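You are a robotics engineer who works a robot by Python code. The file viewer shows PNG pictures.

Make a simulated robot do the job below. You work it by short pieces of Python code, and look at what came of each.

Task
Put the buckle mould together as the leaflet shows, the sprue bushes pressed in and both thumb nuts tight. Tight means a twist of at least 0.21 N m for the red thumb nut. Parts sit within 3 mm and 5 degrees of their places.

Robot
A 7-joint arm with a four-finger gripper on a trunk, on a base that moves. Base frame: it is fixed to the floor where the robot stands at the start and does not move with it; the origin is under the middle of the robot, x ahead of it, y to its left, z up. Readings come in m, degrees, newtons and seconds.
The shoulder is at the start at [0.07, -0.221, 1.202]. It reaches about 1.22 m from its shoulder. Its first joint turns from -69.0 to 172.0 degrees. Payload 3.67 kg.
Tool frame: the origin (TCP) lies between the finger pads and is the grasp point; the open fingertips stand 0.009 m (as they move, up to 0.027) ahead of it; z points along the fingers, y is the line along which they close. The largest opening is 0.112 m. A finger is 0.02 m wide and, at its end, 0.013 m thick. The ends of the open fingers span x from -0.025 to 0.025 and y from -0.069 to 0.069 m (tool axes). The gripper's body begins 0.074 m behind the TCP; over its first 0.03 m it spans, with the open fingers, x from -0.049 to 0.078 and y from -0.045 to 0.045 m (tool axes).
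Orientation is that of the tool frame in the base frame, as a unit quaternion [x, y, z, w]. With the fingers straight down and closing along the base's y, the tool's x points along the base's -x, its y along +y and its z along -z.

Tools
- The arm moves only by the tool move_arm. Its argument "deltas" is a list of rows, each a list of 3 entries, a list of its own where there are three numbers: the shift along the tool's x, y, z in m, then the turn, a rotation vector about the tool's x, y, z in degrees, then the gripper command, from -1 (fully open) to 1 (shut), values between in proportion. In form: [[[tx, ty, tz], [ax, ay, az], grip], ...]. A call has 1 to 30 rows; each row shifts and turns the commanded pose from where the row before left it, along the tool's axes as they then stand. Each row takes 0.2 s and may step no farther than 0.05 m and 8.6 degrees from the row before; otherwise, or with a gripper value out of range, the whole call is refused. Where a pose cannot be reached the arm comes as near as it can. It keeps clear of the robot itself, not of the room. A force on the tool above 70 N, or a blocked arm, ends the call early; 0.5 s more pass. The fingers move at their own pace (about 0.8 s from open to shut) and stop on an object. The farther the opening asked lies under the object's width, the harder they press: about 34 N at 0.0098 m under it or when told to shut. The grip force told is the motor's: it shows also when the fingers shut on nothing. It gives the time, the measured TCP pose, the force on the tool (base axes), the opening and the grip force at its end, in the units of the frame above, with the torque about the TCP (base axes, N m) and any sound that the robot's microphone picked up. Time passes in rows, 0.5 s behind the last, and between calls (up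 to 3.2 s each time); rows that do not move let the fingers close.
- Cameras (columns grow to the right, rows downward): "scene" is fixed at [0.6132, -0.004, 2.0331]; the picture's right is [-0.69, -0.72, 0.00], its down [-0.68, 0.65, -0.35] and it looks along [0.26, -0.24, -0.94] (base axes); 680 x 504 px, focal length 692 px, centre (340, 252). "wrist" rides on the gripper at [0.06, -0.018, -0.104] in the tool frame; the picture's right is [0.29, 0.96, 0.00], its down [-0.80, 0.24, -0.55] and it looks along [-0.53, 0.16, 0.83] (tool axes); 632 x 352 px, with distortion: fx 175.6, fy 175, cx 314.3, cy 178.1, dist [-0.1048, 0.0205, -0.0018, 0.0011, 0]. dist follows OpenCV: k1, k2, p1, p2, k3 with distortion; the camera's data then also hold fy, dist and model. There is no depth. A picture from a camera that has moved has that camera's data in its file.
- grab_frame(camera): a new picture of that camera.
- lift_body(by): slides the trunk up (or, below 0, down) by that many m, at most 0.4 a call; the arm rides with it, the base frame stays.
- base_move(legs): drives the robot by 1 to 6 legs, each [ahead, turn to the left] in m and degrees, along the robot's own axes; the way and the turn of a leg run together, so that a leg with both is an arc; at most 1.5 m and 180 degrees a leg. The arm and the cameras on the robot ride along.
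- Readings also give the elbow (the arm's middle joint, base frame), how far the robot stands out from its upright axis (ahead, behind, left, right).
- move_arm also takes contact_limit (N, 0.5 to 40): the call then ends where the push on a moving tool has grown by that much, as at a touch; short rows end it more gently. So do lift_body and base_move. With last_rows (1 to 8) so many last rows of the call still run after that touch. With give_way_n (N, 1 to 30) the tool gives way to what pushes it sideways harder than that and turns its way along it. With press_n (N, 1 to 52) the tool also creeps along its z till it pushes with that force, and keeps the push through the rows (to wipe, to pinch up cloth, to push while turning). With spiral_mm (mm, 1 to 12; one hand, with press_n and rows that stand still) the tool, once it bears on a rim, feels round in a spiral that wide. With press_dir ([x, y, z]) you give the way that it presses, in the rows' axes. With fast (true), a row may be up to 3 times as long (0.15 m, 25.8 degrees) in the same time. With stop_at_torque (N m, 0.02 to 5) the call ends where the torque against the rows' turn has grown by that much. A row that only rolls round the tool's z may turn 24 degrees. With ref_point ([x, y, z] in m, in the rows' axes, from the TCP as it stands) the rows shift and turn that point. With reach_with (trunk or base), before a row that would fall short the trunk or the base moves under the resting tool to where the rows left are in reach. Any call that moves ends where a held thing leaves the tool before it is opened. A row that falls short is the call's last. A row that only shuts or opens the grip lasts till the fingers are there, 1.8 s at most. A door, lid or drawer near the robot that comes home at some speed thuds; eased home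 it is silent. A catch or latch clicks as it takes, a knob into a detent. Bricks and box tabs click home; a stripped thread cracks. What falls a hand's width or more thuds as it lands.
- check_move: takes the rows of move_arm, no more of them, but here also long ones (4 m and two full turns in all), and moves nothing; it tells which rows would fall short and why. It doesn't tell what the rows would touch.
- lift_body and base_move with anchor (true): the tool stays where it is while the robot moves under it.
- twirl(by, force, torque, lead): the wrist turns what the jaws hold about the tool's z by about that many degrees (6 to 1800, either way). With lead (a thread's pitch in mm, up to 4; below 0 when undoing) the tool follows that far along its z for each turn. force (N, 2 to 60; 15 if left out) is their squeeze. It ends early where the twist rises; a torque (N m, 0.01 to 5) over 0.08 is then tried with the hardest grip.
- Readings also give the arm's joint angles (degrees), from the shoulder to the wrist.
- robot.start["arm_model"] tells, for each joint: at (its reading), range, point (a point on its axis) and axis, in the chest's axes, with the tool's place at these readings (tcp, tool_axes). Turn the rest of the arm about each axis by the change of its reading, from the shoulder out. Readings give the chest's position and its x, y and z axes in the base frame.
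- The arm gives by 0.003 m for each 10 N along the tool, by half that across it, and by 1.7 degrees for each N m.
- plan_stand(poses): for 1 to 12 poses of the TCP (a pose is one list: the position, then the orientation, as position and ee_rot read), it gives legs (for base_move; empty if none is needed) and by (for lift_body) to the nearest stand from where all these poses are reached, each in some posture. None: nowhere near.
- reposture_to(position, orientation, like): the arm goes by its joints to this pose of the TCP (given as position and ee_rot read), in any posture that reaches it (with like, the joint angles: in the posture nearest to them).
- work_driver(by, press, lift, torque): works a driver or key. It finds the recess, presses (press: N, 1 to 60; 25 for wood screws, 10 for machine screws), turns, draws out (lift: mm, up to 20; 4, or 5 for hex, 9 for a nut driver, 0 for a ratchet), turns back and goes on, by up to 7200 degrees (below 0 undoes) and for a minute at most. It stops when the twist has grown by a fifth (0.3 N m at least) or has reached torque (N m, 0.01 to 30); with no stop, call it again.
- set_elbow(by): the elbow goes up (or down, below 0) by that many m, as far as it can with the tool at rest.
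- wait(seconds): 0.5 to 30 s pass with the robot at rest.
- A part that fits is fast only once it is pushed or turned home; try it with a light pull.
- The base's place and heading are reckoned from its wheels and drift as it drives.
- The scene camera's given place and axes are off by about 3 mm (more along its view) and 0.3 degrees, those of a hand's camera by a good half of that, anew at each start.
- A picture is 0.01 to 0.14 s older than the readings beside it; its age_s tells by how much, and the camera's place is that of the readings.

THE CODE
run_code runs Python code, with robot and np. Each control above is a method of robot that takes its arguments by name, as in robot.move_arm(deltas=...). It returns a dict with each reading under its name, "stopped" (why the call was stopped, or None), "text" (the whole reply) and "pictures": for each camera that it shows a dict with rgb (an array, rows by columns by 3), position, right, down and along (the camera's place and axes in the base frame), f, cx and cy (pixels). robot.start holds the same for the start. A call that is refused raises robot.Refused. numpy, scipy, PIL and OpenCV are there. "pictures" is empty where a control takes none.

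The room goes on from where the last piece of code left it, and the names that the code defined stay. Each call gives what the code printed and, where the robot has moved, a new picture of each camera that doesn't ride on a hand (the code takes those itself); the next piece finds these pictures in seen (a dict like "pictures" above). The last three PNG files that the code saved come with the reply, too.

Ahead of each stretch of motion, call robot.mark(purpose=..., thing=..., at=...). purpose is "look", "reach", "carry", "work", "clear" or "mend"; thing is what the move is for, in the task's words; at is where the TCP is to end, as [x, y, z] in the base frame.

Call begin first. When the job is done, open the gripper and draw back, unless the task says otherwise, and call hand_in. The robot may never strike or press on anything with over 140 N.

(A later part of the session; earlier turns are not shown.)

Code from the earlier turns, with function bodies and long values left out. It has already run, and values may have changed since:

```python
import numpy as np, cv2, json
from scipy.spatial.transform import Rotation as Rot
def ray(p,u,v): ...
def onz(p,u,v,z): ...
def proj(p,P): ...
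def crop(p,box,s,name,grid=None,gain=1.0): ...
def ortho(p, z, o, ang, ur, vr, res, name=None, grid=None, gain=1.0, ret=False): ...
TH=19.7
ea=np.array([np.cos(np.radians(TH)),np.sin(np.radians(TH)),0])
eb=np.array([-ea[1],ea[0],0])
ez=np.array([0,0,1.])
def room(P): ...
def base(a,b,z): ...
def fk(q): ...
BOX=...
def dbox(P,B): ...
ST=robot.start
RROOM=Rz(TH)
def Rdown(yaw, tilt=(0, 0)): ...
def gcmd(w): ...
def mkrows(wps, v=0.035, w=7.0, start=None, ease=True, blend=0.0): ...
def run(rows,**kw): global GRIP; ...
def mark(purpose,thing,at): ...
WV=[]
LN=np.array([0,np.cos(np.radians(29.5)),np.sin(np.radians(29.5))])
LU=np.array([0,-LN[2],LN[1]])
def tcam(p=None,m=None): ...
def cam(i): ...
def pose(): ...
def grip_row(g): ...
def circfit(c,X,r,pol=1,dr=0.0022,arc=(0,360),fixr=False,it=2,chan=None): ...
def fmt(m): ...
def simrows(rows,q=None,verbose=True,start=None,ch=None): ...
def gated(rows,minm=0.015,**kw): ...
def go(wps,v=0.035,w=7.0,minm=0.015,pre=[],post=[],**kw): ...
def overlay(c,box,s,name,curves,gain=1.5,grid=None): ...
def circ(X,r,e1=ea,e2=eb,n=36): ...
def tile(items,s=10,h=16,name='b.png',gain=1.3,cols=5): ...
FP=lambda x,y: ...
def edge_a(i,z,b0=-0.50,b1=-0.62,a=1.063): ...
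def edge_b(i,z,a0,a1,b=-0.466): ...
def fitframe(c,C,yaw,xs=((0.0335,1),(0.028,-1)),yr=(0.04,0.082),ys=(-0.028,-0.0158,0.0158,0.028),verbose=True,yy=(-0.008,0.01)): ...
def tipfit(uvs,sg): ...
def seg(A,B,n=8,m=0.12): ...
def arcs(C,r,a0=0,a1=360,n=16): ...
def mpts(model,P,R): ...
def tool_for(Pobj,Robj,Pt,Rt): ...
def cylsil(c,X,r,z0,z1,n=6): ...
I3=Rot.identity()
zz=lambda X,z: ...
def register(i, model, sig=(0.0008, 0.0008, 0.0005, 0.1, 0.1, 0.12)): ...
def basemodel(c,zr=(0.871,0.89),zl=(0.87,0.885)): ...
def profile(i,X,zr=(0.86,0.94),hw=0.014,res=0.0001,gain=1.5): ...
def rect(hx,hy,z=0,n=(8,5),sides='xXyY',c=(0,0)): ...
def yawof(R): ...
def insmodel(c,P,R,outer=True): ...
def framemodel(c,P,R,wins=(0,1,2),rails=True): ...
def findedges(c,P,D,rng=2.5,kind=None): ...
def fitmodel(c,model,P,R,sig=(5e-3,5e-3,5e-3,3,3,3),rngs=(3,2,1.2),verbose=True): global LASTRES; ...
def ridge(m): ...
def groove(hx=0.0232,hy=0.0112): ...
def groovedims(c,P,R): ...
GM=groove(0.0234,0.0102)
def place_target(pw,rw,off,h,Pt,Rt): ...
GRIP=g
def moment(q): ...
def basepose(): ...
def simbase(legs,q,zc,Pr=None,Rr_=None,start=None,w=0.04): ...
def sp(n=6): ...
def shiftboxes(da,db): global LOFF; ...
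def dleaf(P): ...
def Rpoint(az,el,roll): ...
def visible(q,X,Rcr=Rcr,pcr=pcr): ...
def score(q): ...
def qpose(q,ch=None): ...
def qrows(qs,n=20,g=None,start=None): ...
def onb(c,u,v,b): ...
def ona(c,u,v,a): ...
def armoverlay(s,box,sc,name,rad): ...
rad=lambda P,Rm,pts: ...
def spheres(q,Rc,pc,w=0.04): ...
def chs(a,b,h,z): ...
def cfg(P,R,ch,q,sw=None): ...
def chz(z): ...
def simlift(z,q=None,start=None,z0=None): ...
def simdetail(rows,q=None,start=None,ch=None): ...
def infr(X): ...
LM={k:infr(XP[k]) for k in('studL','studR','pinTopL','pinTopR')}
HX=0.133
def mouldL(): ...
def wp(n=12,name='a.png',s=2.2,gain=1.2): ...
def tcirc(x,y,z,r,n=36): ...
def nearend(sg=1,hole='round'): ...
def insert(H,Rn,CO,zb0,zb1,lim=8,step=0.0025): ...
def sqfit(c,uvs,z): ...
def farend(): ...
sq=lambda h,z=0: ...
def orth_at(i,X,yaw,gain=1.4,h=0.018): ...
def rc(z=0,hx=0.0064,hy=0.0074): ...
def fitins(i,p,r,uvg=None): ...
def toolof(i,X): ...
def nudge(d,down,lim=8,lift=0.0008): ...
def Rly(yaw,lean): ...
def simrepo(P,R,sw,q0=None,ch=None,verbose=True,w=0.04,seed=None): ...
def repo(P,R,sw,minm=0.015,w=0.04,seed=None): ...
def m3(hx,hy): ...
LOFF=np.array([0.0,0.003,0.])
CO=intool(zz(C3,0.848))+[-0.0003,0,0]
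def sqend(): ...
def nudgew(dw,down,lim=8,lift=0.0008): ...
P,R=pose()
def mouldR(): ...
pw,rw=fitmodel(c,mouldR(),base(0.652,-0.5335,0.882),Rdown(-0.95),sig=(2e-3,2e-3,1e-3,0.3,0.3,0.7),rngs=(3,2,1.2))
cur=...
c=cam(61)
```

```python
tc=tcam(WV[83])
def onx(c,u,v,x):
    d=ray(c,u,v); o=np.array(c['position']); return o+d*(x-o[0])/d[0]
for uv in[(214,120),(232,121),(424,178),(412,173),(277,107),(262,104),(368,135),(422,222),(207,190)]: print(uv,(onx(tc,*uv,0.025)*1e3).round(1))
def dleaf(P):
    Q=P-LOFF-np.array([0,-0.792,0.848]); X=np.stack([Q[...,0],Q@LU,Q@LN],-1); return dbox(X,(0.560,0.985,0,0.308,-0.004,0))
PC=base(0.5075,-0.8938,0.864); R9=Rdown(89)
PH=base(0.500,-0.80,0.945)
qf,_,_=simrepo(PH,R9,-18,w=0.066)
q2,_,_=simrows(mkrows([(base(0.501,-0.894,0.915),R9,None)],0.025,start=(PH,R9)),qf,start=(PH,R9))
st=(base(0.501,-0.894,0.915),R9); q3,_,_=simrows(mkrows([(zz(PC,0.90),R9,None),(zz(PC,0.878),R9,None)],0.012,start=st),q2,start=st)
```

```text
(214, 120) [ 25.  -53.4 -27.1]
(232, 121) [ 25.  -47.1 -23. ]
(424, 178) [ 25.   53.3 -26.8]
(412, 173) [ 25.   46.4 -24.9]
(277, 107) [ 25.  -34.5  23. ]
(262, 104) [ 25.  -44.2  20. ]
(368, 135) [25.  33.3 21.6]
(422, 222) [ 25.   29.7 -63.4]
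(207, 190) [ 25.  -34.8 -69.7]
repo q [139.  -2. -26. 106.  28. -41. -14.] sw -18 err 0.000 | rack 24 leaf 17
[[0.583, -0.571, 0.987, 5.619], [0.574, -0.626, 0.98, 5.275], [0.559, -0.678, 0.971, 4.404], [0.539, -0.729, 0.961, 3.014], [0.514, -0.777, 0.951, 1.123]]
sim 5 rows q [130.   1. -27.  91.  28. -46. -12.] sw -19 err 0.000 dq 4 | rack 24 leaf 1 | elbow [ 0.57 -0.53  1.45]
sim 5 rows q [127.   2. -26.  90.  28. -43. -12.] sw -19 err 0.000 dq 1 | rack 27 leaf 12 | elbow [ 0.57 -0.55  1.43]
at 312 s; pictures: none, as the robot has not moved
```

```python
def spheres(q,Rc,pc,w=0.04):
    P,Rm,pts,axs=fk(q); ch=[pts[1],pts[2],pts[3],pts[4],pts[5],P-0.13*Rm[:,2]]; rr=[0.06,0.06,0.068,0.056,0.042,0.04]; ns=[8,14,14,30,8]
    L=np.concatenate([np.linspace(ch[i],ch[i+1],ns[i]) for i in range(5)]); r=np.concatenate([np.linspace(rr[i],rr[i+1],ns[i]) for i in range(5)])
    G=[(x,y,z,0.01) for x in(-0.039,-0.02,0,0.02,0.044,0.068) for y in(-0.035,0.035) for z in(-0.084,-0.097,-0.11)]+[(0.075,-0.022,-0.125,0.025)]+[(x,s*(w/2+0.011),-0.025,0.0105) for x in(-0.017,0,0.017) for s in(-1,1)]+[(x,s*(w/2+0.006),0.02,0.008) for x in(-0.017,0.017) for s in(-1,1)]
    G=np.array(G); L=np.r_[L,P+G[:,:3]@Rm.T]; r=np.r_[r,G[:,3]]
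    return L@Rc.T+pc,r
PH=base(0.497,-0.79,0.95); P2=base(0.4985,-0.894,0.915)
mark('reach','top plate',zz(PC,0.878))
r=repo(PH,R9,-18,w=0.066)
r=go([(P2,R9,None)],0.025,minm=0.005)
c=wp(14,'a.png',gain=1.4)
```

```text
repo q [140.  -2. -26. 107.  28. -40. -15.] sw -18 err 0.000 | rack 24 leaf 26
[[0.582, -0.57, 0.987, 5.59], [0.573, -0.622, 0.981, 5.21], [0.557, -0.673, 0.973, 4.327], [0.536, -0.722, 0.964, 2.95], [0.511, -0.768, 0.955, 1.097]]
t 314.9 stop: None | room [ 0.4981 -0.7898  0.9506] yaw 89.1 z [ 0.  0. -1.] F [ 0.5 -0.4  0. ] T [ 0.03  0.05 -0.01] w 0.0665 ff 0.2
   q [140.5, -1.7, -25.4, 107.1, 27.2, -39.9, -13.8] elbow [ 0.566 -0.461  1.518] chest z 1.1371
   > stops so far: 6, the hardest at 111 N
   swivel -17
sim 6 rows q [130.   2. -26.  91.  26. -46. -11.] sw -19 err 0.000 dq 3 | rack 25 leaf 7 | elbow [ 0.56 -0.53  1.45]
t 316.5 stop: None | room [ 0.4952 -0.8948  0.9147] yaw 89.1 z [-0.001  0.002 -1.   ] F [-0.  -0.1 -0.1] T [ 0.01  0.01 -0.01] w 0.0665 ff 0.0
   q [130.3, 2.6, -26.0, 90.4, 25.5, -45.4, -11.1] elbow [ 0.556 -0.538  1.451] chest z 1.1371
   > joints allow a turn about the tool's z of: [210.0, -220.0]
   > stops so far: 6, the hardest at 111 N
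view 84
at 316 s; pictures: scene, a.png
```

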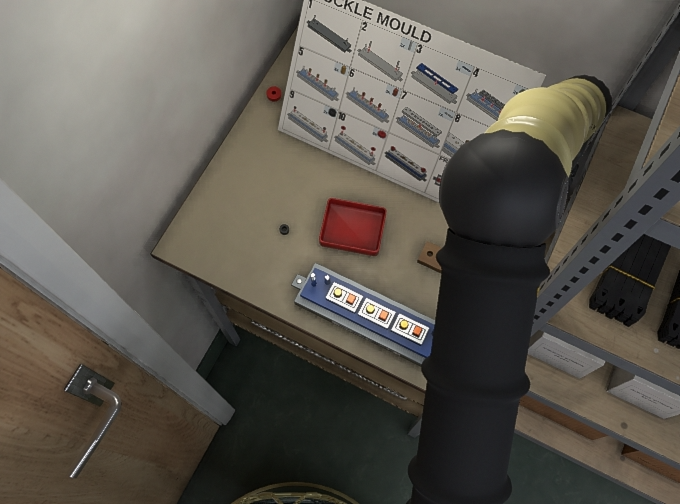

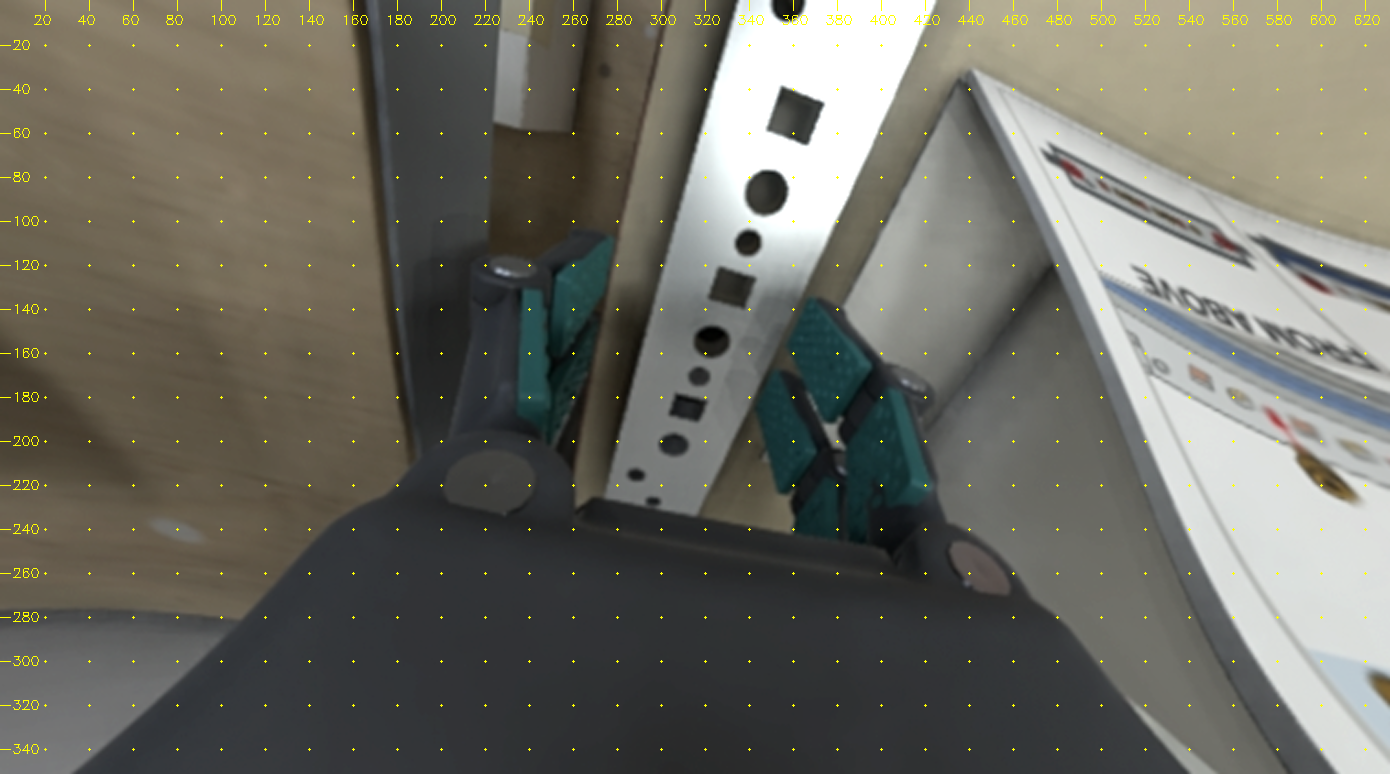

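```python
c=cam(84); PT=0.0625
def platemodel(edges=((-0.09,0.09),(-0.09,0.09)),sq=(1,0,-1),rd=(1,0,-1),bs=(1,-1),far=True):
    m=[]
    for (x0,x1),y in zip(edges,(-0.028,0.028)):
        if x1>x0: m+=seg([x0,y,0],[x1,y,0],12,0)
    for k in sq: m+=rect(0.0069,0.0078,n=(3,3),c=(k*PT+0.0126,0))
    for k in rd: m+=arcs([k*PT-0.01255,0,0],0.0078,n=12)
    for k in bs: m+=arcs([k*PT/2,0,0],0.0049,n=10)
    if far: m+=arcs([-0.102,-0.0137,0],0.0053,n=8)
    return m
X0_=onz(c,339.5,109.5,0.864); print(room(X0_))
pp,rp=fitmodel(c,platemodel(),X0_-R9.apply([PT/2,0,0]),R9,sig=(2e-3,2e-3,1e-3,0.3,0.3,2),rngs=(3,2,1.2)); print(room(pp),yawof(rp))
overlay(c,(265,0,425,235),4,'a.png',[(c,mpts(platemodel(),pp,rp),(255,0,0))],gain=1.1)
for n,X,rr_ in [('r1',[0.05,0,0],0.0078),('b1',[PT/2,0,0],0.0049),('r2',[-0.0125,0,0],0.0078),('b2',[-PT/2,0,0],0.0049),('r3',[-0.075,0,0],0.0078),('pin',[-0.102,-0.0137,0],0.0053)]:
    Y,r_,e=circfit(c,pp+rp.apply(X),rr_,pol=1); print(n,(rp.inv().apply(Y-pp)*1e3).round(2),round(r_*1e3,2))
print('leaflet corner',room(onz(c,441,31,0.851)),'foot edge',room(onz(c,385,133,0.851)),'rack',room(ray(c,170,20)))
for uv in[(480,100),(520,180),(560,280),(600,345)]:
    d=room(ray(c,*uv)); o=room(c['position']); t=((np.array([0,-0.789,0.848])-o)@LN)/(d@LN); print(uv,(o+t*d).round(4))
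```

```text
[ 0.5083 -0.8634  0.864 ]
fit d mm [-0.35  0.24 -0.26] deg [-0.16  0.19  0.  ] n 124 / 124 med px 0.19
[ 0.508  -0.895   0.8643] 88.99715666667701
r1 [49.89  0.01 -0.  ] 7.78
b1 [31.27 -0.02  0.  ] 4.92
r2 [-12.6   -0.03  -0.  ] 7.69
b2 [-30.98   0.02   0.  ] 4.98
r3 [-74.98  -0.06  -0.  ] 7.66
pin [-102.82  -14.11   -0.  ] 4.61
leaflet corner [ 0.5662 -0.7848  0.851 ] foot edge [ 0.5614 -0.8736  0.851 ] rack [-0.5766  0.0179 -0.8169]
(480, 100) [ 0.5794 -0.8241  0.91  ]
(520, 180) [ 0.5804 -0.851   0.9576]
(560, 280) [ 0.5741 -0.8706  0.9923]
(600, 345) [ 0.5723 -0.8775  1.0045]
at 316 s; pictures: a.png
```

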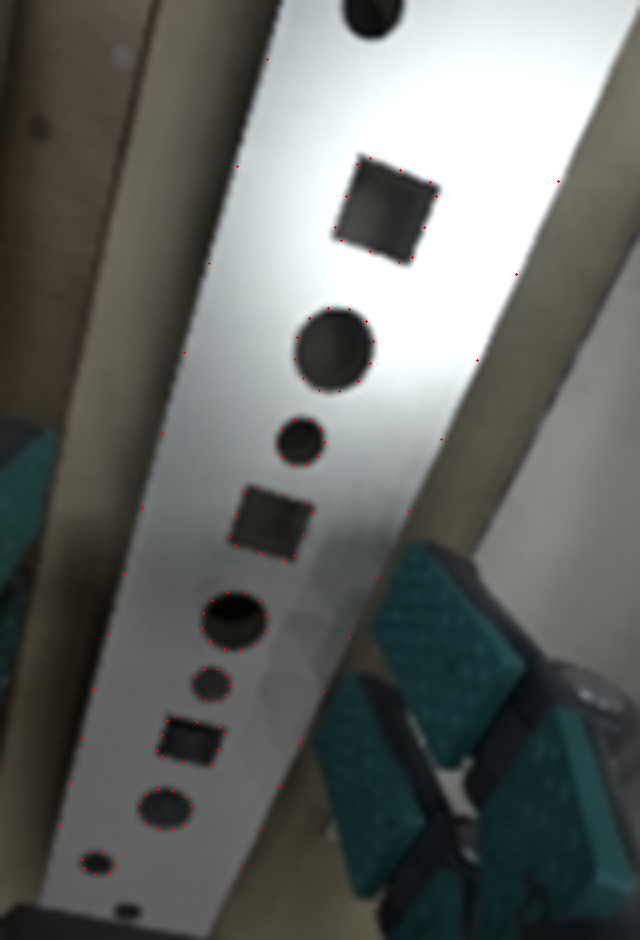

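```python
Rg=Rdown(yawof(rp)); Pg=zz(pp,0.879)
mark('reach','top plate',Pg)
r=go([(zz(Pg,0.898),Rg,None),(Pg,Rg,None)],0.009,5,minm=0.005,contact_limit=8)
assert not r['stopped']
r=run([grip_row(gcmd(0.058)),grip_row(gcmd(0.0485)),grip_row(gcmd(0.0485))])
c=wp(14,'a.png',gain=1.2)
```

```text
Traceback (most recent call last):
  File "code34", line 21, in gated
    q,m,e=simrows(rows)
          ~~~~~~~^^^^^^
  File "code34", line 15, in simrows
    P=P+R.apply(d); R=R*Rot.from_rotvec(np.radians(w)); qn,e=ik(Rc.T@(P-pc),Rc.T@R.as_matrix(),q); em=max(em,e); dq=max(dq,np.abs(qn-q).max()); q=qn
                                                             ~~^^^^^^^^^^^^^^^^^^^^^^^^^^^^^^^^^^
  File "code7", line 16, in ik
    P,Rm,pts,axs=fk(q)
                 ~~^^^
  File "code7", line 10, in fk
    pts.append(R@PT[i]+t);axs.append(R@AX[i])
                 ~~^^^
TypeError: 'float' object is not subscriptable
at 316 s; pictures: none, as the robot has not moved
```

```python
am=robot.start['arm_model']
PT=np.array(am['point']); PIT=0.0625
def platemodel(edges=((-0.09,0.09),(-0.09,0.09)),sq=(1,0,-1),rd=(1,0,-1),bs=(1,-1),far=False):
    m=[]
    for (x0,x1),y in zip(edges,(-0.028,0.028)):
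        if x1>x0: m+=seg([x0,y,0],[x1,y,0],12,0)
    for k in sq: m+=rect(0.0069,0.0078,n=(3,3),c=(k*PIT+0.0126,0))
    for k in rd: m+=arcs([k*PIT-0.01255,0,0],0.00775,n=12)
    for k in bs: m+=arcs([k*PIT/2,0,0],0.00495,n=10)
    return m
err=np.linalg.norm(qpose(np.array(ST['joint angles']))[0]-np.array(ST['position'])); print(err); assert err<0.008
r=go([(zz(Pg,0.898),Rg,None),(Pg,Rg,None)],0.009,5,minm=0.005,contact_limit=8)
assert not r['stopped']
r=run([grip_row(gcmd(0.058)),grip_row(gcmd(0.0485)),grip_row(gcmd(0.0485))])
c=wp(14,'a.png',gain=1.2)
```

```text
0.0029014900134831435
sim 6 rows q [128.   3. -25.  90.  27. -43. -11.] sw -18 err 0.000 dq 1 | rack 26 leaf 6 | elbow [ 0.56 -0.55  1.43]
t 318.5 stop: None | room [ 0.5084 -0.8944  0.8781] yaw 88.6 z [-0.002 -0.001 -1.   ] F [-0.5  0.7  0.6] T [-0.03 -0.02 -0.01] w 0.0665 ff 0.0
   q [127.7, 2.6, -24.4, 90.1, 26.4, -42.8, -10.1] elbow [ 0.564 -0.548  1.43 ] chest z 1.1371
   > joints allow a turn about the tool's z of: [210.0, -220.0]
   > stops so far: 6, the hardest at 111 N
t 319.8 stop: None | room [ 0.5088 -0.8947  0.878 ] yaw 88.6 z [-0.002 -0.001 -1.   ] F [-1.4 -0.1  0. ] T [-0.36  0.   -0.06] w 0.0561 ff 25.2
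   q [127.6, 2.6, -24.5, 90.0, 26.3, -42.9, -10.1] elbow [ 0.563 -0.547  1.429] chest z 1.139
   > mean force: [-0.87, 0.36, 0.53]
   > joints allow a turn about the tool's z of: [210.0, -220.0]
   > stops so far: 6, the hardest at 111 N
view 85
at 320 s; pictures: scene, a.png
```

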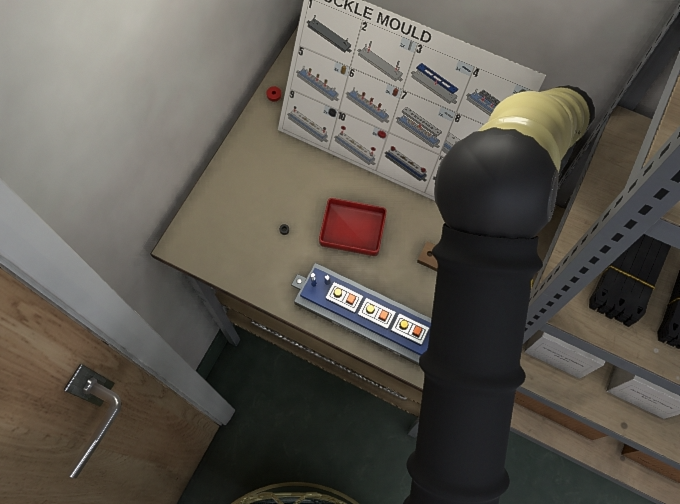

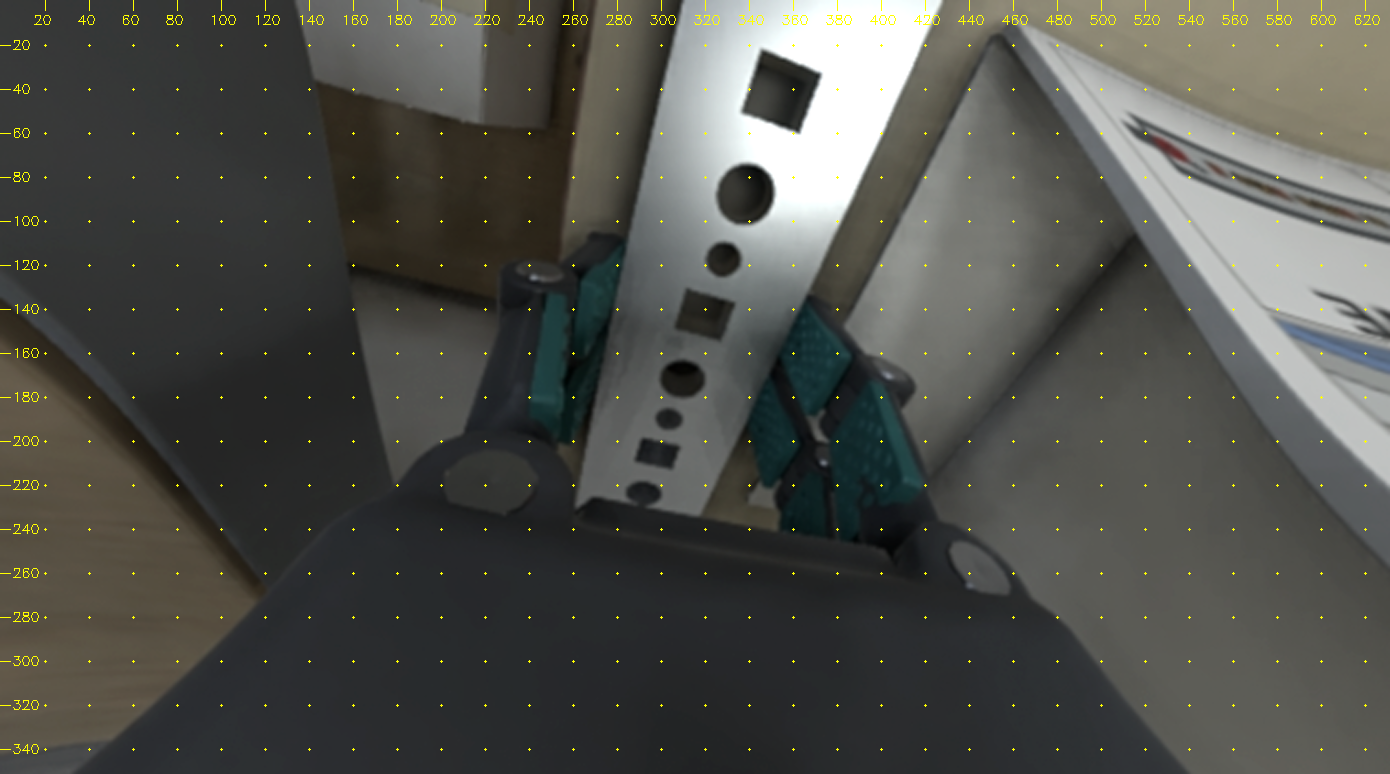

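```python
tc=tcam(WV[85]); PM=platemodel(edges=((0.03,0.08),(0.03,0.08)))
Pt,Rt=fitmodel(tc,PM,np.array([0,0,0.014]),I3,sig=(2e-3,1e-3,1.5e-3,1,1,1),rngs=(3,2,1.2)); print(Pt,np.degrees(Rt.as_rotvec()))
mark('carry','top plate',base(0.652,-0.534,0.92)); P,R=pose()
r=go([(P+0.008*ez,None,None),(P+0.026*ez-0.008*ea+0.003*eb,None,None)],0.008,minm=0.005,post=[grip_row(GRIP)]*2)
c=wp(12,'a.png',gain=1.2); tc=tcam(WV[-1])
Pt,Rt=fitmodel(tc,PM,Pt,Rt,sig=(1e-3,1e-3,1e-3,1,1,1),rngs=(3,2,1.2)); print(Pt,np.degrees(Rt.as_rotvec()))
```

```text
fit d mm [-1.14 -0.01 -0.34] deg [-0.95  0.71  0.03] n 115 / 116 med px 0.11
[-0.0011 -0.      0.0137] [-0.9513  0.7054  0.0268]
sim 7 rows q [130.   2. -25.  91.  26. -44. -10.] sw -18 err 0.000 dq 1 | rack 37 leaf 5 | elbow [ 0.56 -0.54  1.45]
t 321.2 stop: None | room [ 0.5014 -0.8929  0.9051] yaw 88.6 z [ 0.001  0.003 -1.   ] F [ 0.2 -0.6 -6.5] T [-0.02 -0.03  0.01] w 0.0561 ff 25.1
   q [129.9, 2.2, -25.7, 90.9, 26.3, -44.6, -10.8] elbow [ 0.56  -0.533  1.447] chest z 1.1385
   > mean force: [0.17, -0.02, -5.67]
   > joints allow a turn about the tool's z of: [210.0, -220.0]
   > stops so far: 6, the hardest at 111 N
view 86
fit d mm [-0.03  0.03  0.05] deg [-0.16  0.01  0.03] n 115 / 116 med px 0.12
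[-0.0012  0.      0.0137] [-1.1113  0.7138  0.0532]
at 321 s; pictures: scene, a.png
```

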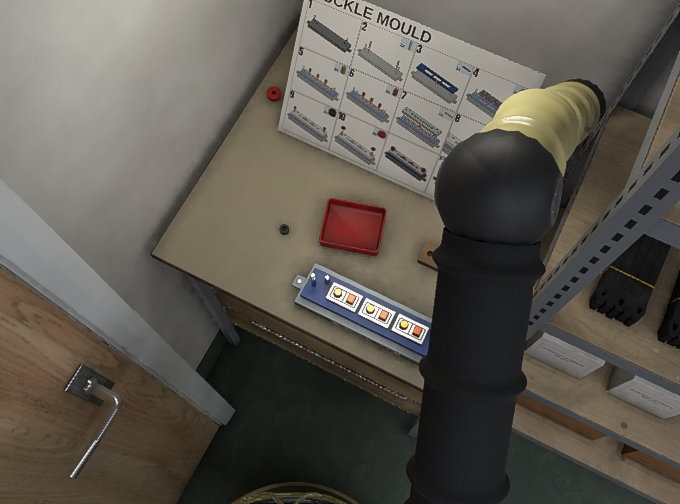

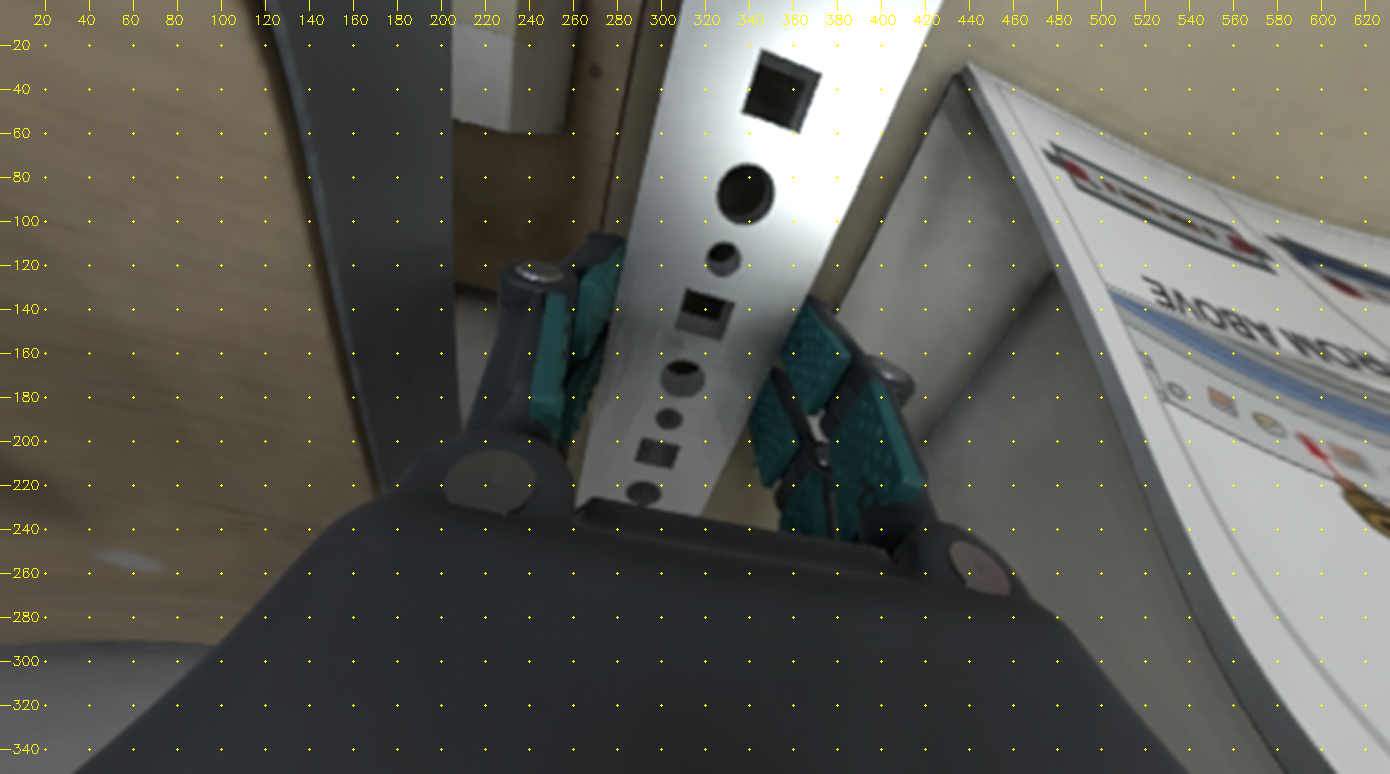

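```python
Pt,Rt=fitmodel(tc,PM,Pt,I3,sig=(1e-3,1e-3,1e-3,0.05,0.1,1),rngs=(2,1.2)); print(Pt,np.degrees(Rt.as_rotvec()))
PLP=np.array([[x,y,z] for x in np.linspace(-0.134,0.134,28) for y in(-0.028,0,0.028) for z in(0.014,0.030)])
OB={'bushes':(0.475,0.635,-0.705,-0.655,0,0.876),'tray':(0.70,0.83,-0.73,-0.61,0,0.873),'mould':(0.51,0.80,-0.575,-0.49,0,0.906),'studR':(0.526,0.536,-0.537,-0.527,0,0.931),'studL':(0.767,0.777,-0.542,-0.531,0,0.931)}
def sweep(rows,pts,start=None):
    P,R=start or pose(); M={}
    for d,w,g in rows:
        for s in(0.5,1):
            Q=(P+R.apply(np.array(d)*s)+(R*Rot.from_rotvec(np.radians(w)*s)).apply(pts))@RROOM
            for k,B in {**OB,'rack':BOX['rack'],'wallB':BOX['wallB']}.items(): M[k]=min(M.get(k,9),dbox(Q,B).min())
            M['leaf']=min(M.get('leaf',9),dleaf(Q).min())
        P=P+R.apply(d); R=R*Rot.from_rotvec(np.radians(w))
    print('held:',fmt(M)); return min(M.values())
R18=Rdown(178.95); PHP=base(0.6515,-0.5343,0.974)
wps=[(base(0.500,-0.80,0.945),Rdown(89),None),(base(0.525,-0.715,0.978),Rdown(92),None),(base(0.59,-0.66,0.985),Rdown(112),None),(base(0.645,-0.595,0.985),Rdown(155),None),(PHP,R18,None)]
rows=mkrows(wps,0.025,6); m1=sweep(rows,PLP); q,m,e=simrows(rows)
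assert m1>0.008
r=gated(rows,minm=0.005)
c=wp(16,'a.png',gain=1.2)
```

```text
fit d mm [0.04 0.03 0.14] deg [-0.01  0.16  0.14] n 115 / 116 med px 0.20
[-0.0011  0.0001  0.0138] [-0.0068  0.1589  0.1412]
held: bushes 20 mould 38 studR 13 studL 13 rack 52 leaf 0
sim 24 rows q [159.  -2.   5. 134.   1. -26. -58.] sw -0 err 0.000 dq 4 | rack 36 leaf 13 | elbow [ 0.53 -0.33  1.61]
Traceback (most recent call last):
  File "code192", line 16, in <module>
    assert m1>0.008
           ^^^^^^^^
AssertionError
at 321 s; pictures: none, as the robot has not moved
```

```python
wps=[(base(0.500,-0.80,0.945),Rdown(89),None),(base(0.505,-0.70,0.982),Rdown(89),None),(base(0.55,-0.665,0.988),Rdown(98),None),(base(0.61,-0.635,0.988),Rdown(125),None),(base(0.645,-0.58,0.985),Rdown(160),None),(PHP,R18,None)]
rows=mkrows(wps,0.025,6); m1=sweep(rows,PLP); q,m,e=simrows(rows)
assert m1>0.008
r=gated(rows,minm=0.005)
c=wp(16,'a.png',gain=1.2)
```

```text
held: bushes 20 mould 38 studR 13 studL 13 rack 52 leaf 25
sim 26 rows q [159.  -2.   5. 134.   0. -26. -58.] sw -0 err 0.000 dq 4 | rack 36 leaf 13 | elbow [ 0.53 -0.33  1.61]
sim 26 rows q [159.  -2.   5. 134.   0. -26. -58.] sw -0 err 0.000 dq 4 | rack 36 leaf 13 | elbow [ 0.53 -0.33  1.61]
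t 326.9 stop: None | room [ 0.6522 -0.5319  0.9726] yaw 179.2 z [-0.002  0.    -1.   ] F [-0.8 -0.  -5.8] T [ 0.03 -0.02  0.01] w 0.0561 ff 25.4
   q [159.4, -2.4, 5.4, 133.8, 0.5, -25.5, -57.8] elbow [ 0.527 -0.328  1.612] chest z 1.1392
   > joints allow a turn about the tool's z of: [70.0, -180.0]
   > stops so far: 6, the hardest at 111 N
view 87
at 327 s; pictures: scene, a.png
```

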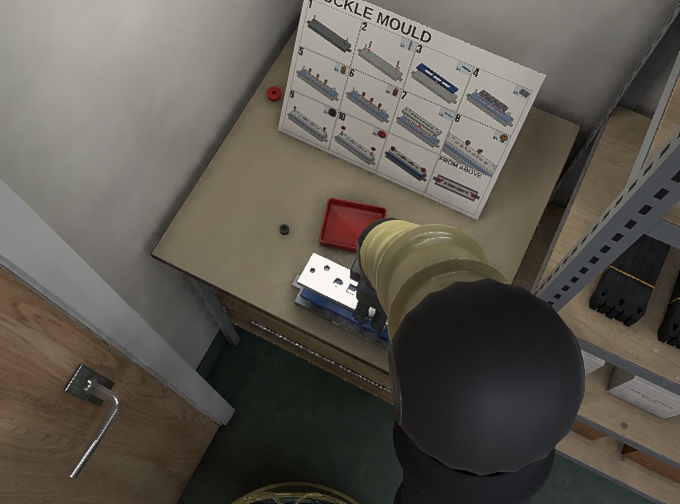

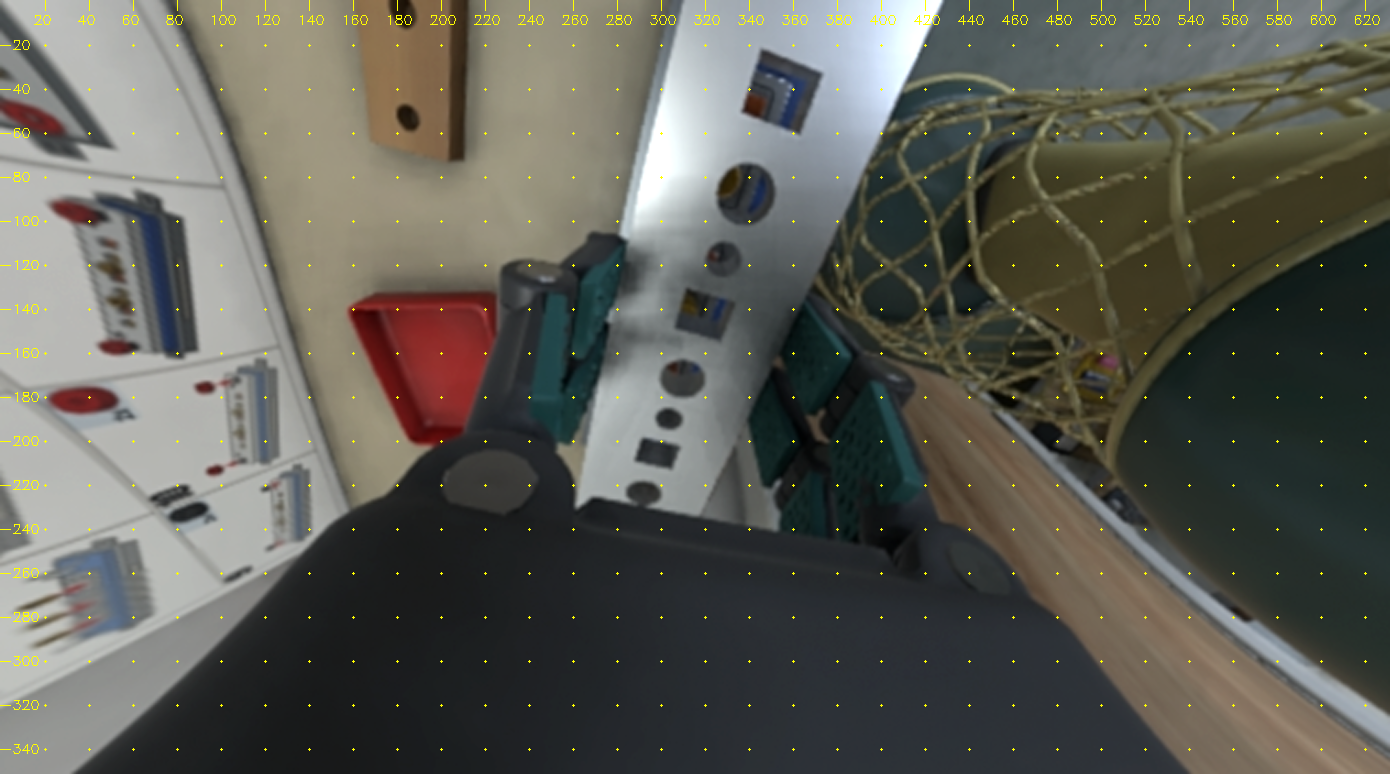

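```python
c3=cam(83); c=cam(87); tc=tcam(WV[87]); P,R=pose()
Pt,Rt=fitmodel(tc,platemodel(edges=((0.03,0.03),(0.03,0.08))),Pt,Rt,sig=(1e-3,1e-3,5e-4,0.05,0.1,1),rngs=(2,1.2)); print(Pt,np.degrees(Rt.as_rotvec()))
def linefit(c,uvs,z,n=14,rng=2.5):
    A_,B_=[onz(c,*uv,z) for uv in uvs]; m=seg(A_,B_,n,0.02); X=np.array([a for a,d in m]); D=np.array([d for a,d in m])
    E,nv,ok=findedges(c,X,D,rng); Q=np.array([onz(c,*e,z) for e in E[ok]]); C=Q.mean(0); d=np.linalg.svd(Q-C)[2][0]; d*=np.sign(d@(B_-A_)); t=(Q-C)@d
    print('line',room(C+t.min()*d).round(4),room(C+t.max()*d).round(4),'ang %.2f'%((np.degrees(np.arctan2(room(d)[1],room(d)[0]))+90)%180-90),'rms %.2f'%(np.sqrt(np.mean(np.sum((Q-C-t[:,None]*d)**2,1)))*1e3),ok.sum()); return C,d
ref={}
for n,uv3,uv7 in(('h1',(204.6,68.5),(183.5,6)),('h2',(206,102.3),(184.5,53))):
    X3,r3_,e=circfit(c3,onz(c3,*uv3,0.864),0.0052,pol=1); ref[n]=X3; print(n,room(X3).round(4),round(r3_*1e3,2))
X7,r7,e=circfit(c,onz(c,184.5,53,0.864),0.0052,pol=1); print('h2 now',room(X7).round(4),round(r7*1e3,2),'d',(room(X7-ref['h2'])*1e3).round(2))
l3=linefit(c3,[(119,35),(174,205)],0.85); l7=linefit(c,[(80,8),(156,222)],0.85)
b3=linefit(c3,[(310,35),(274,205)],0.868); b7=linefit(c,[(300,12),(284,100)],0.868,rng=1.5)
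cur=[]
for x in(-0.0625,0):
    cur+=[(c,mpts(ridge(GM) if False else GM,pw+rw.apply([x,0,-0.008]),rw),(255,0,0)),(c,circ(pw+rw.apply([x+0.01255,0,-0.019]),0.0072),(0,255,255)),(c,mpts(rc(0,0.0064,0.0074),pw+rw.apply([x-0.0126,0,-0.019]),rw),(0,255,255)),(c,mpts(rect(0.028,0.016,n=(20,12)),pw+rw.apply([x,0,-0.008]),rw),(255,255,0))]
overlay(c,(280,10,390,130),8,'a.png',cur,gain=1.5)
```

```text
fit d mm [0.06 0.08 0.13] deg [-0.01  0.06  0.12] n 104 / 104 med px 0.15
[-0.0011  0.0001  0.014 ] [-0.0129  0.2189  0.2632]
h1 [ 0.5752 -0.6822  0.864 ] 5.33
h2 [ 0.6151 -0.683   0.864 ] 5.09
h2 now [ 0.616  -0.6833  0.864 ] 5.38 d [ 0.95 -0.35  0.  ]
line [ 0.5725 -0.7899  0.85  ] [ 0.8681 -0.7953  0.85  ] ang -1.04 rms 0.18 14
line [ 0.6381 -0.7915  0.85  ] [ 0.9314 -0.7965  0.85  ] ang -0.97 rms 0.38 13
line [ 0.5206 -0.5717  0.868 ] [ 0.7724 -0.5742  0.868 ] ang -0.57 rms 1.64 12
line [ 0.5693 -0.572   0.868 ] [ 0.6352 -0.5731  0.868 ] ang -0.92 rms 0.18 12
at 327 s; pictures: a.png
```

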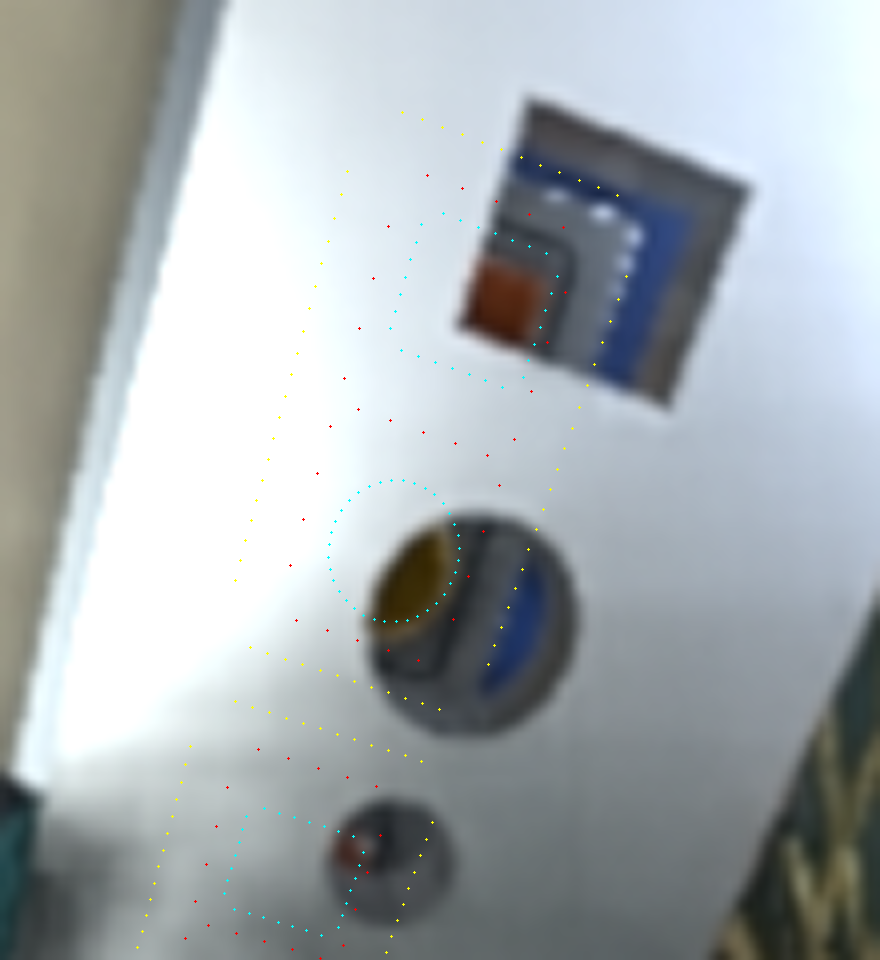

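```python
c3=cam(83)
pI,rI=fitmodel(c3,GM,pw+rw.apply([-0.0618,0,-0.008]),Rdown(-1.04),sig=(1.5e-3,1.5e-3,2e-4,0.05,0.05,0.15),rngs=(2,1.2)); print('insR',room(pI).round(4),LASTRES.round(1))
tile([(83,pw+rw.apply(LM['studR'])),(83,pw+rw.apply(LM['pinTopR'])),(78,pw+rw.apply(LM['studR'])),(78,pw+rw.apply(LM['pinTopR']))],s=14,h=12,name='b.png',cols=4)
vis=ridge(seg([-0.0234,-0.0035,0],[-0.0234,-0.008,0],4,0)+seg([-0.0205,-0.0102,0],[-0.0125,-0.0102,0],5,0)+seg([0.010,-0.0102,0],[0.020,-0.0102,0],6,0)+seg([0.0234,-0.0045,0],[0.0234,-0.0078,0],3,0))
p7,r7=fitmodel(c,vis,pI+base(0.0012,-0.0003,0),Rdown(-0.96),sig=(1.5e-3,1.5e-3,2e-4,0.05,0.05,0.1),rngs=(1.8,1.2)); print('insR now',room(p7).round(4),LASTRES.round(1))
overlay(c,(320,15,380,110),10,'a.png',[(c,mpts(vis,p7,r7),(255,0,0))],gain=1.7)
```

```text
fit d mm [0.87 0.19 0.  ] deg [-0.    0.   -0.01] n 27 / 31 med px 0.17
insR [ 0.5906 -0.5333  0.8894] [-0.1 -0.3 -0.5  0.4  0.1 -0.  -0.  -0.1 -0.3 -0.   0.1  0.1  0.2  0.2
 -0.   0.2  0.2  0.   0.  -0.2  0.  -0.7  0.2  0.3 -0.3  0.2  nan  nan
  nan  nan -0.3]
fit d mm [-1.04 -0.53 -0.03] deg [ 0. -0. -0.] n 18 / 18 med px 0.10
insR now [ 0.5908 -0.5331  0.8894] [ 0.1  0.1  0.2  0.1 -0.1 -0.1 -0.1  0.   0.4 -0.1  0.  -0.1 -0.2  0.1
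  0.  -0.3 -0.3 -0.1]
at 327 s; pictures: b.png, a.png
```

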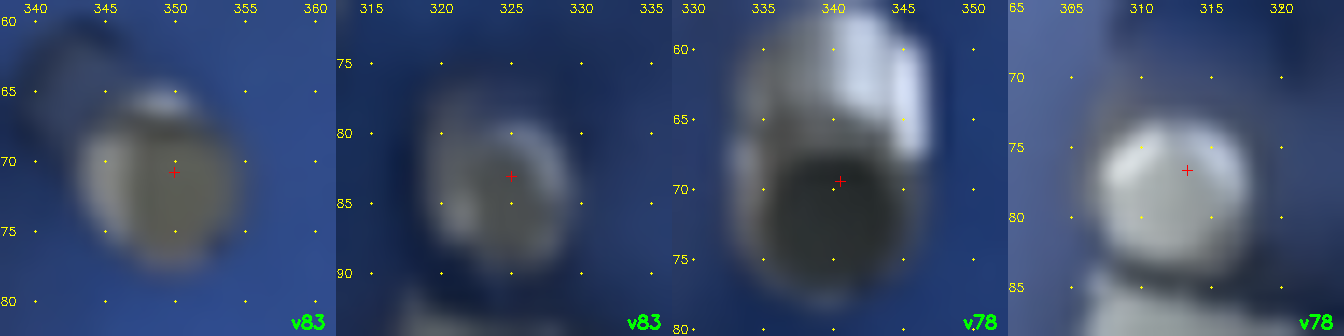

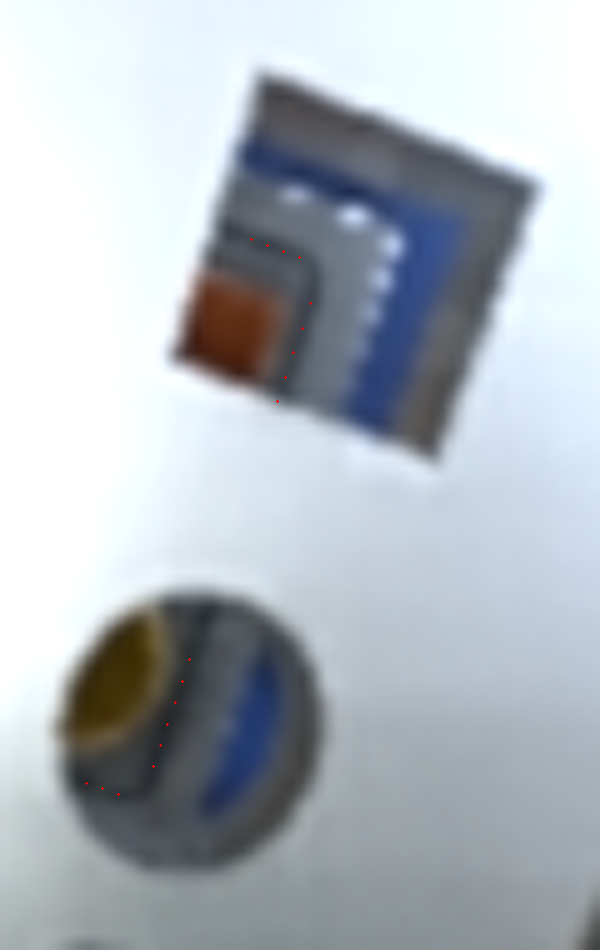

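```python
Rt=Rot.from_rotvec([0,0,np.radians(0.1)]); MY=-0.96
def plate_err(p7,MY):
    P,R=pose(); MC=p7+Rdown(MY).apply([0.0624,0,0]); X=P+R.apply(Pt); print('mould',room(MC).round(4),'plate',room(X).round(4),'d mm',(room(MC-X)[:2]*1e3).round(2),'dyaw %.2f'%((MY+180)-yawof(R*Rt)%360),'bottom %.4f'%(X[2]-0.016)); return MC
MC=plate_err(p7,MY)
Pp,Rp=tool_for(zz(MC,0.936+0.016),Rdown(MY+180),Pt,Rt); Pe=Pp-0.019*ez
mark('carry','top plate',Pp-0.046*ez)
rows=mkrows([(Pp,Rp,None)],0.004,ease=False)+[grip_row(GRIP)]+mkrows([(Pe,Rp,None)],0.003,start=(Pp,Rp),ease=False)
r=gated(rows,contact_limit=8)
c=wp(16,None); l7=linefit(c,[tuple(proj(c,base(0.66,-0.7919,0.85))[0]),tuple(proj(c,base(0.90,-0.796,0.85))[0])],0.85)
overlay(c,(280,5,390,135),8,'a.png',[(c,mpts(GM,p7,r7),(255,0,0)),(c,mpts(rect(0.028,0.016,n=(20,12)),p7,r7),(255,255,0))],gain=1.5)
```

```text
mould [ 0.6532 -0.5341  0.8894] plate [ 0.6527 -0.5318  0.9582] d mm [ 0.45 -2.31] dyaw -0.03 bottom 0.9422
sim 10 rows q [156.  -3.   5. 134.   1. -22. -58.] sw -0 err 0.000 dq 1 |  | elbow [ 0.54 -0.35  1.6 ]
t 328.9 stop: stopped in row 8: the force on the tool changed by as much as was asked; the commanded pose now lies on the row's line, as far along as the tool got | room [ 0.6525 -0.5354  0.9608] yaw 178.9 z [-0.002 -0.002 -1.   ] F [ 0.5 -0.2 -5.2] T [0.   0.03 0.02] w 0.0561 ff 25.1
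   q [157.7, -2.4, 5.2, 133.7, 0.3, -23.9, -57.6] elbow [ 0.535 -0.337  1.61 ] chest z 1.1391
   > joints allow a turn about the tool's z of: [70.0, -180.0]
   > stops so far: 6, the hardest at 111 N
   > stopped in row 8: the force on the tool changed by as much as was asked; the commanded pose now lies on the row's line, as far along as the tool got
view 88
line [ 0.6656 -0.7927  0.85  ] [ 0.8957 -0.7963  0.85  ] ang -0.90 rms 0.34 14
at 329 s; pictures: scene, a.png
```

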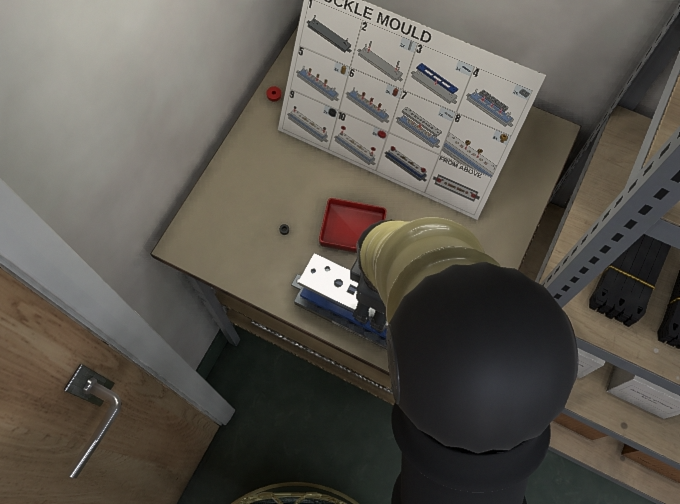

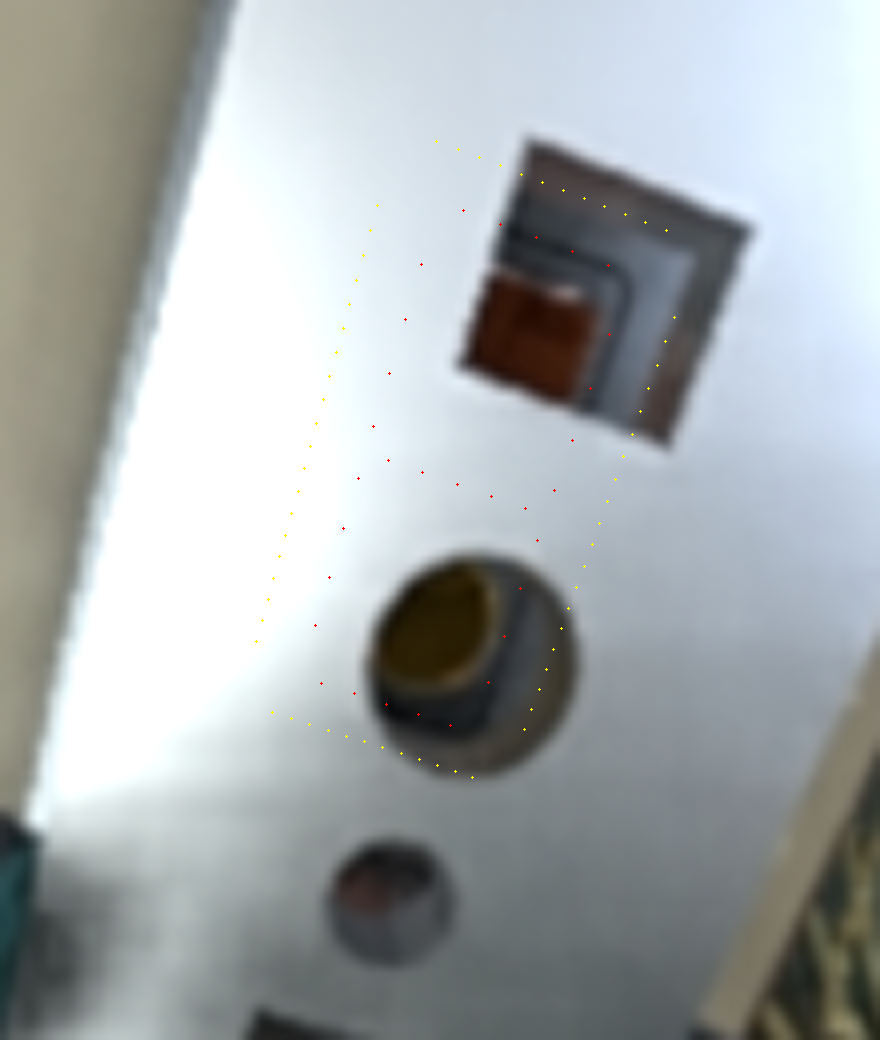

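```python
vis=ridge(seg([-0.0234,0.001,0],[-0.0234,-0.008,0],6,0)+seg([-0.0205,-0.0102,0],[-0.011,-0.0102,0],6,0)+seg([0.010,-0.0102,0],[0.020,-0.0102,0],6,0))
c=cam(88); p7,r7=fitmodel(c,vis,p7+base(0.0006,0.0005,0),Rdown(-0.92),sig=(1.5e-3,1.5e-3,2e-4,0.05,0.05,0.2),rngs=(1.8,1.2)); print(yawof(r7),LASTRES.round(1))
X7,r_,e=circfit(c,ref['h2'],0.0052,pol=1); print('h2 d',(room(X7-ref['h2'])*1e3).round(2),'ins d',(room(p7-pI)*1e3).round(2))
MC=plate_err(p7,-0.92)
tc=tcam(WV[88]); print(fitmodel(tc,platemodel(edges=((0.03,0.03),(0.03,0.08))),Pt,Rt,sig=(1e-3,1e-3,5e-4,0.05,0.5,1),rngs=(2,1.2))[0])
s=sp(16); crop(s,(285,240,385,340),10,'a.png',10,0.9)
```

```text
fit d mm [-0.35 -0.04 -0.  ] deg [ 0.   -0.    0.03] n 18 / 18 med px 0.09
-0.9463637834442007 [-0.1 -0.1  0.   0.   0.1  0.1  0.   0.1  0.1  0.1  0.  -0.2 -0.1  0.
  0.  -0.1  0.  -0.1]
h2 d [ 1.26 -0.11  0.  ] ins d [0.42 0.79 0.03]
mould [ 0.6534 -0.5335  0.8894] plate [ 0.654  -0.5348  0.9464] d mm [-0.53  1.23] dyaw 0.20 bottom 0.9304
fit d mm [-0.07 -0.04 -0.09] deg [-0.01  0.42  0.12] n 104 / 104 med px 0.18
[-0.0011  0.0001  0.0139]
at 329 s; pictures: a.png
```

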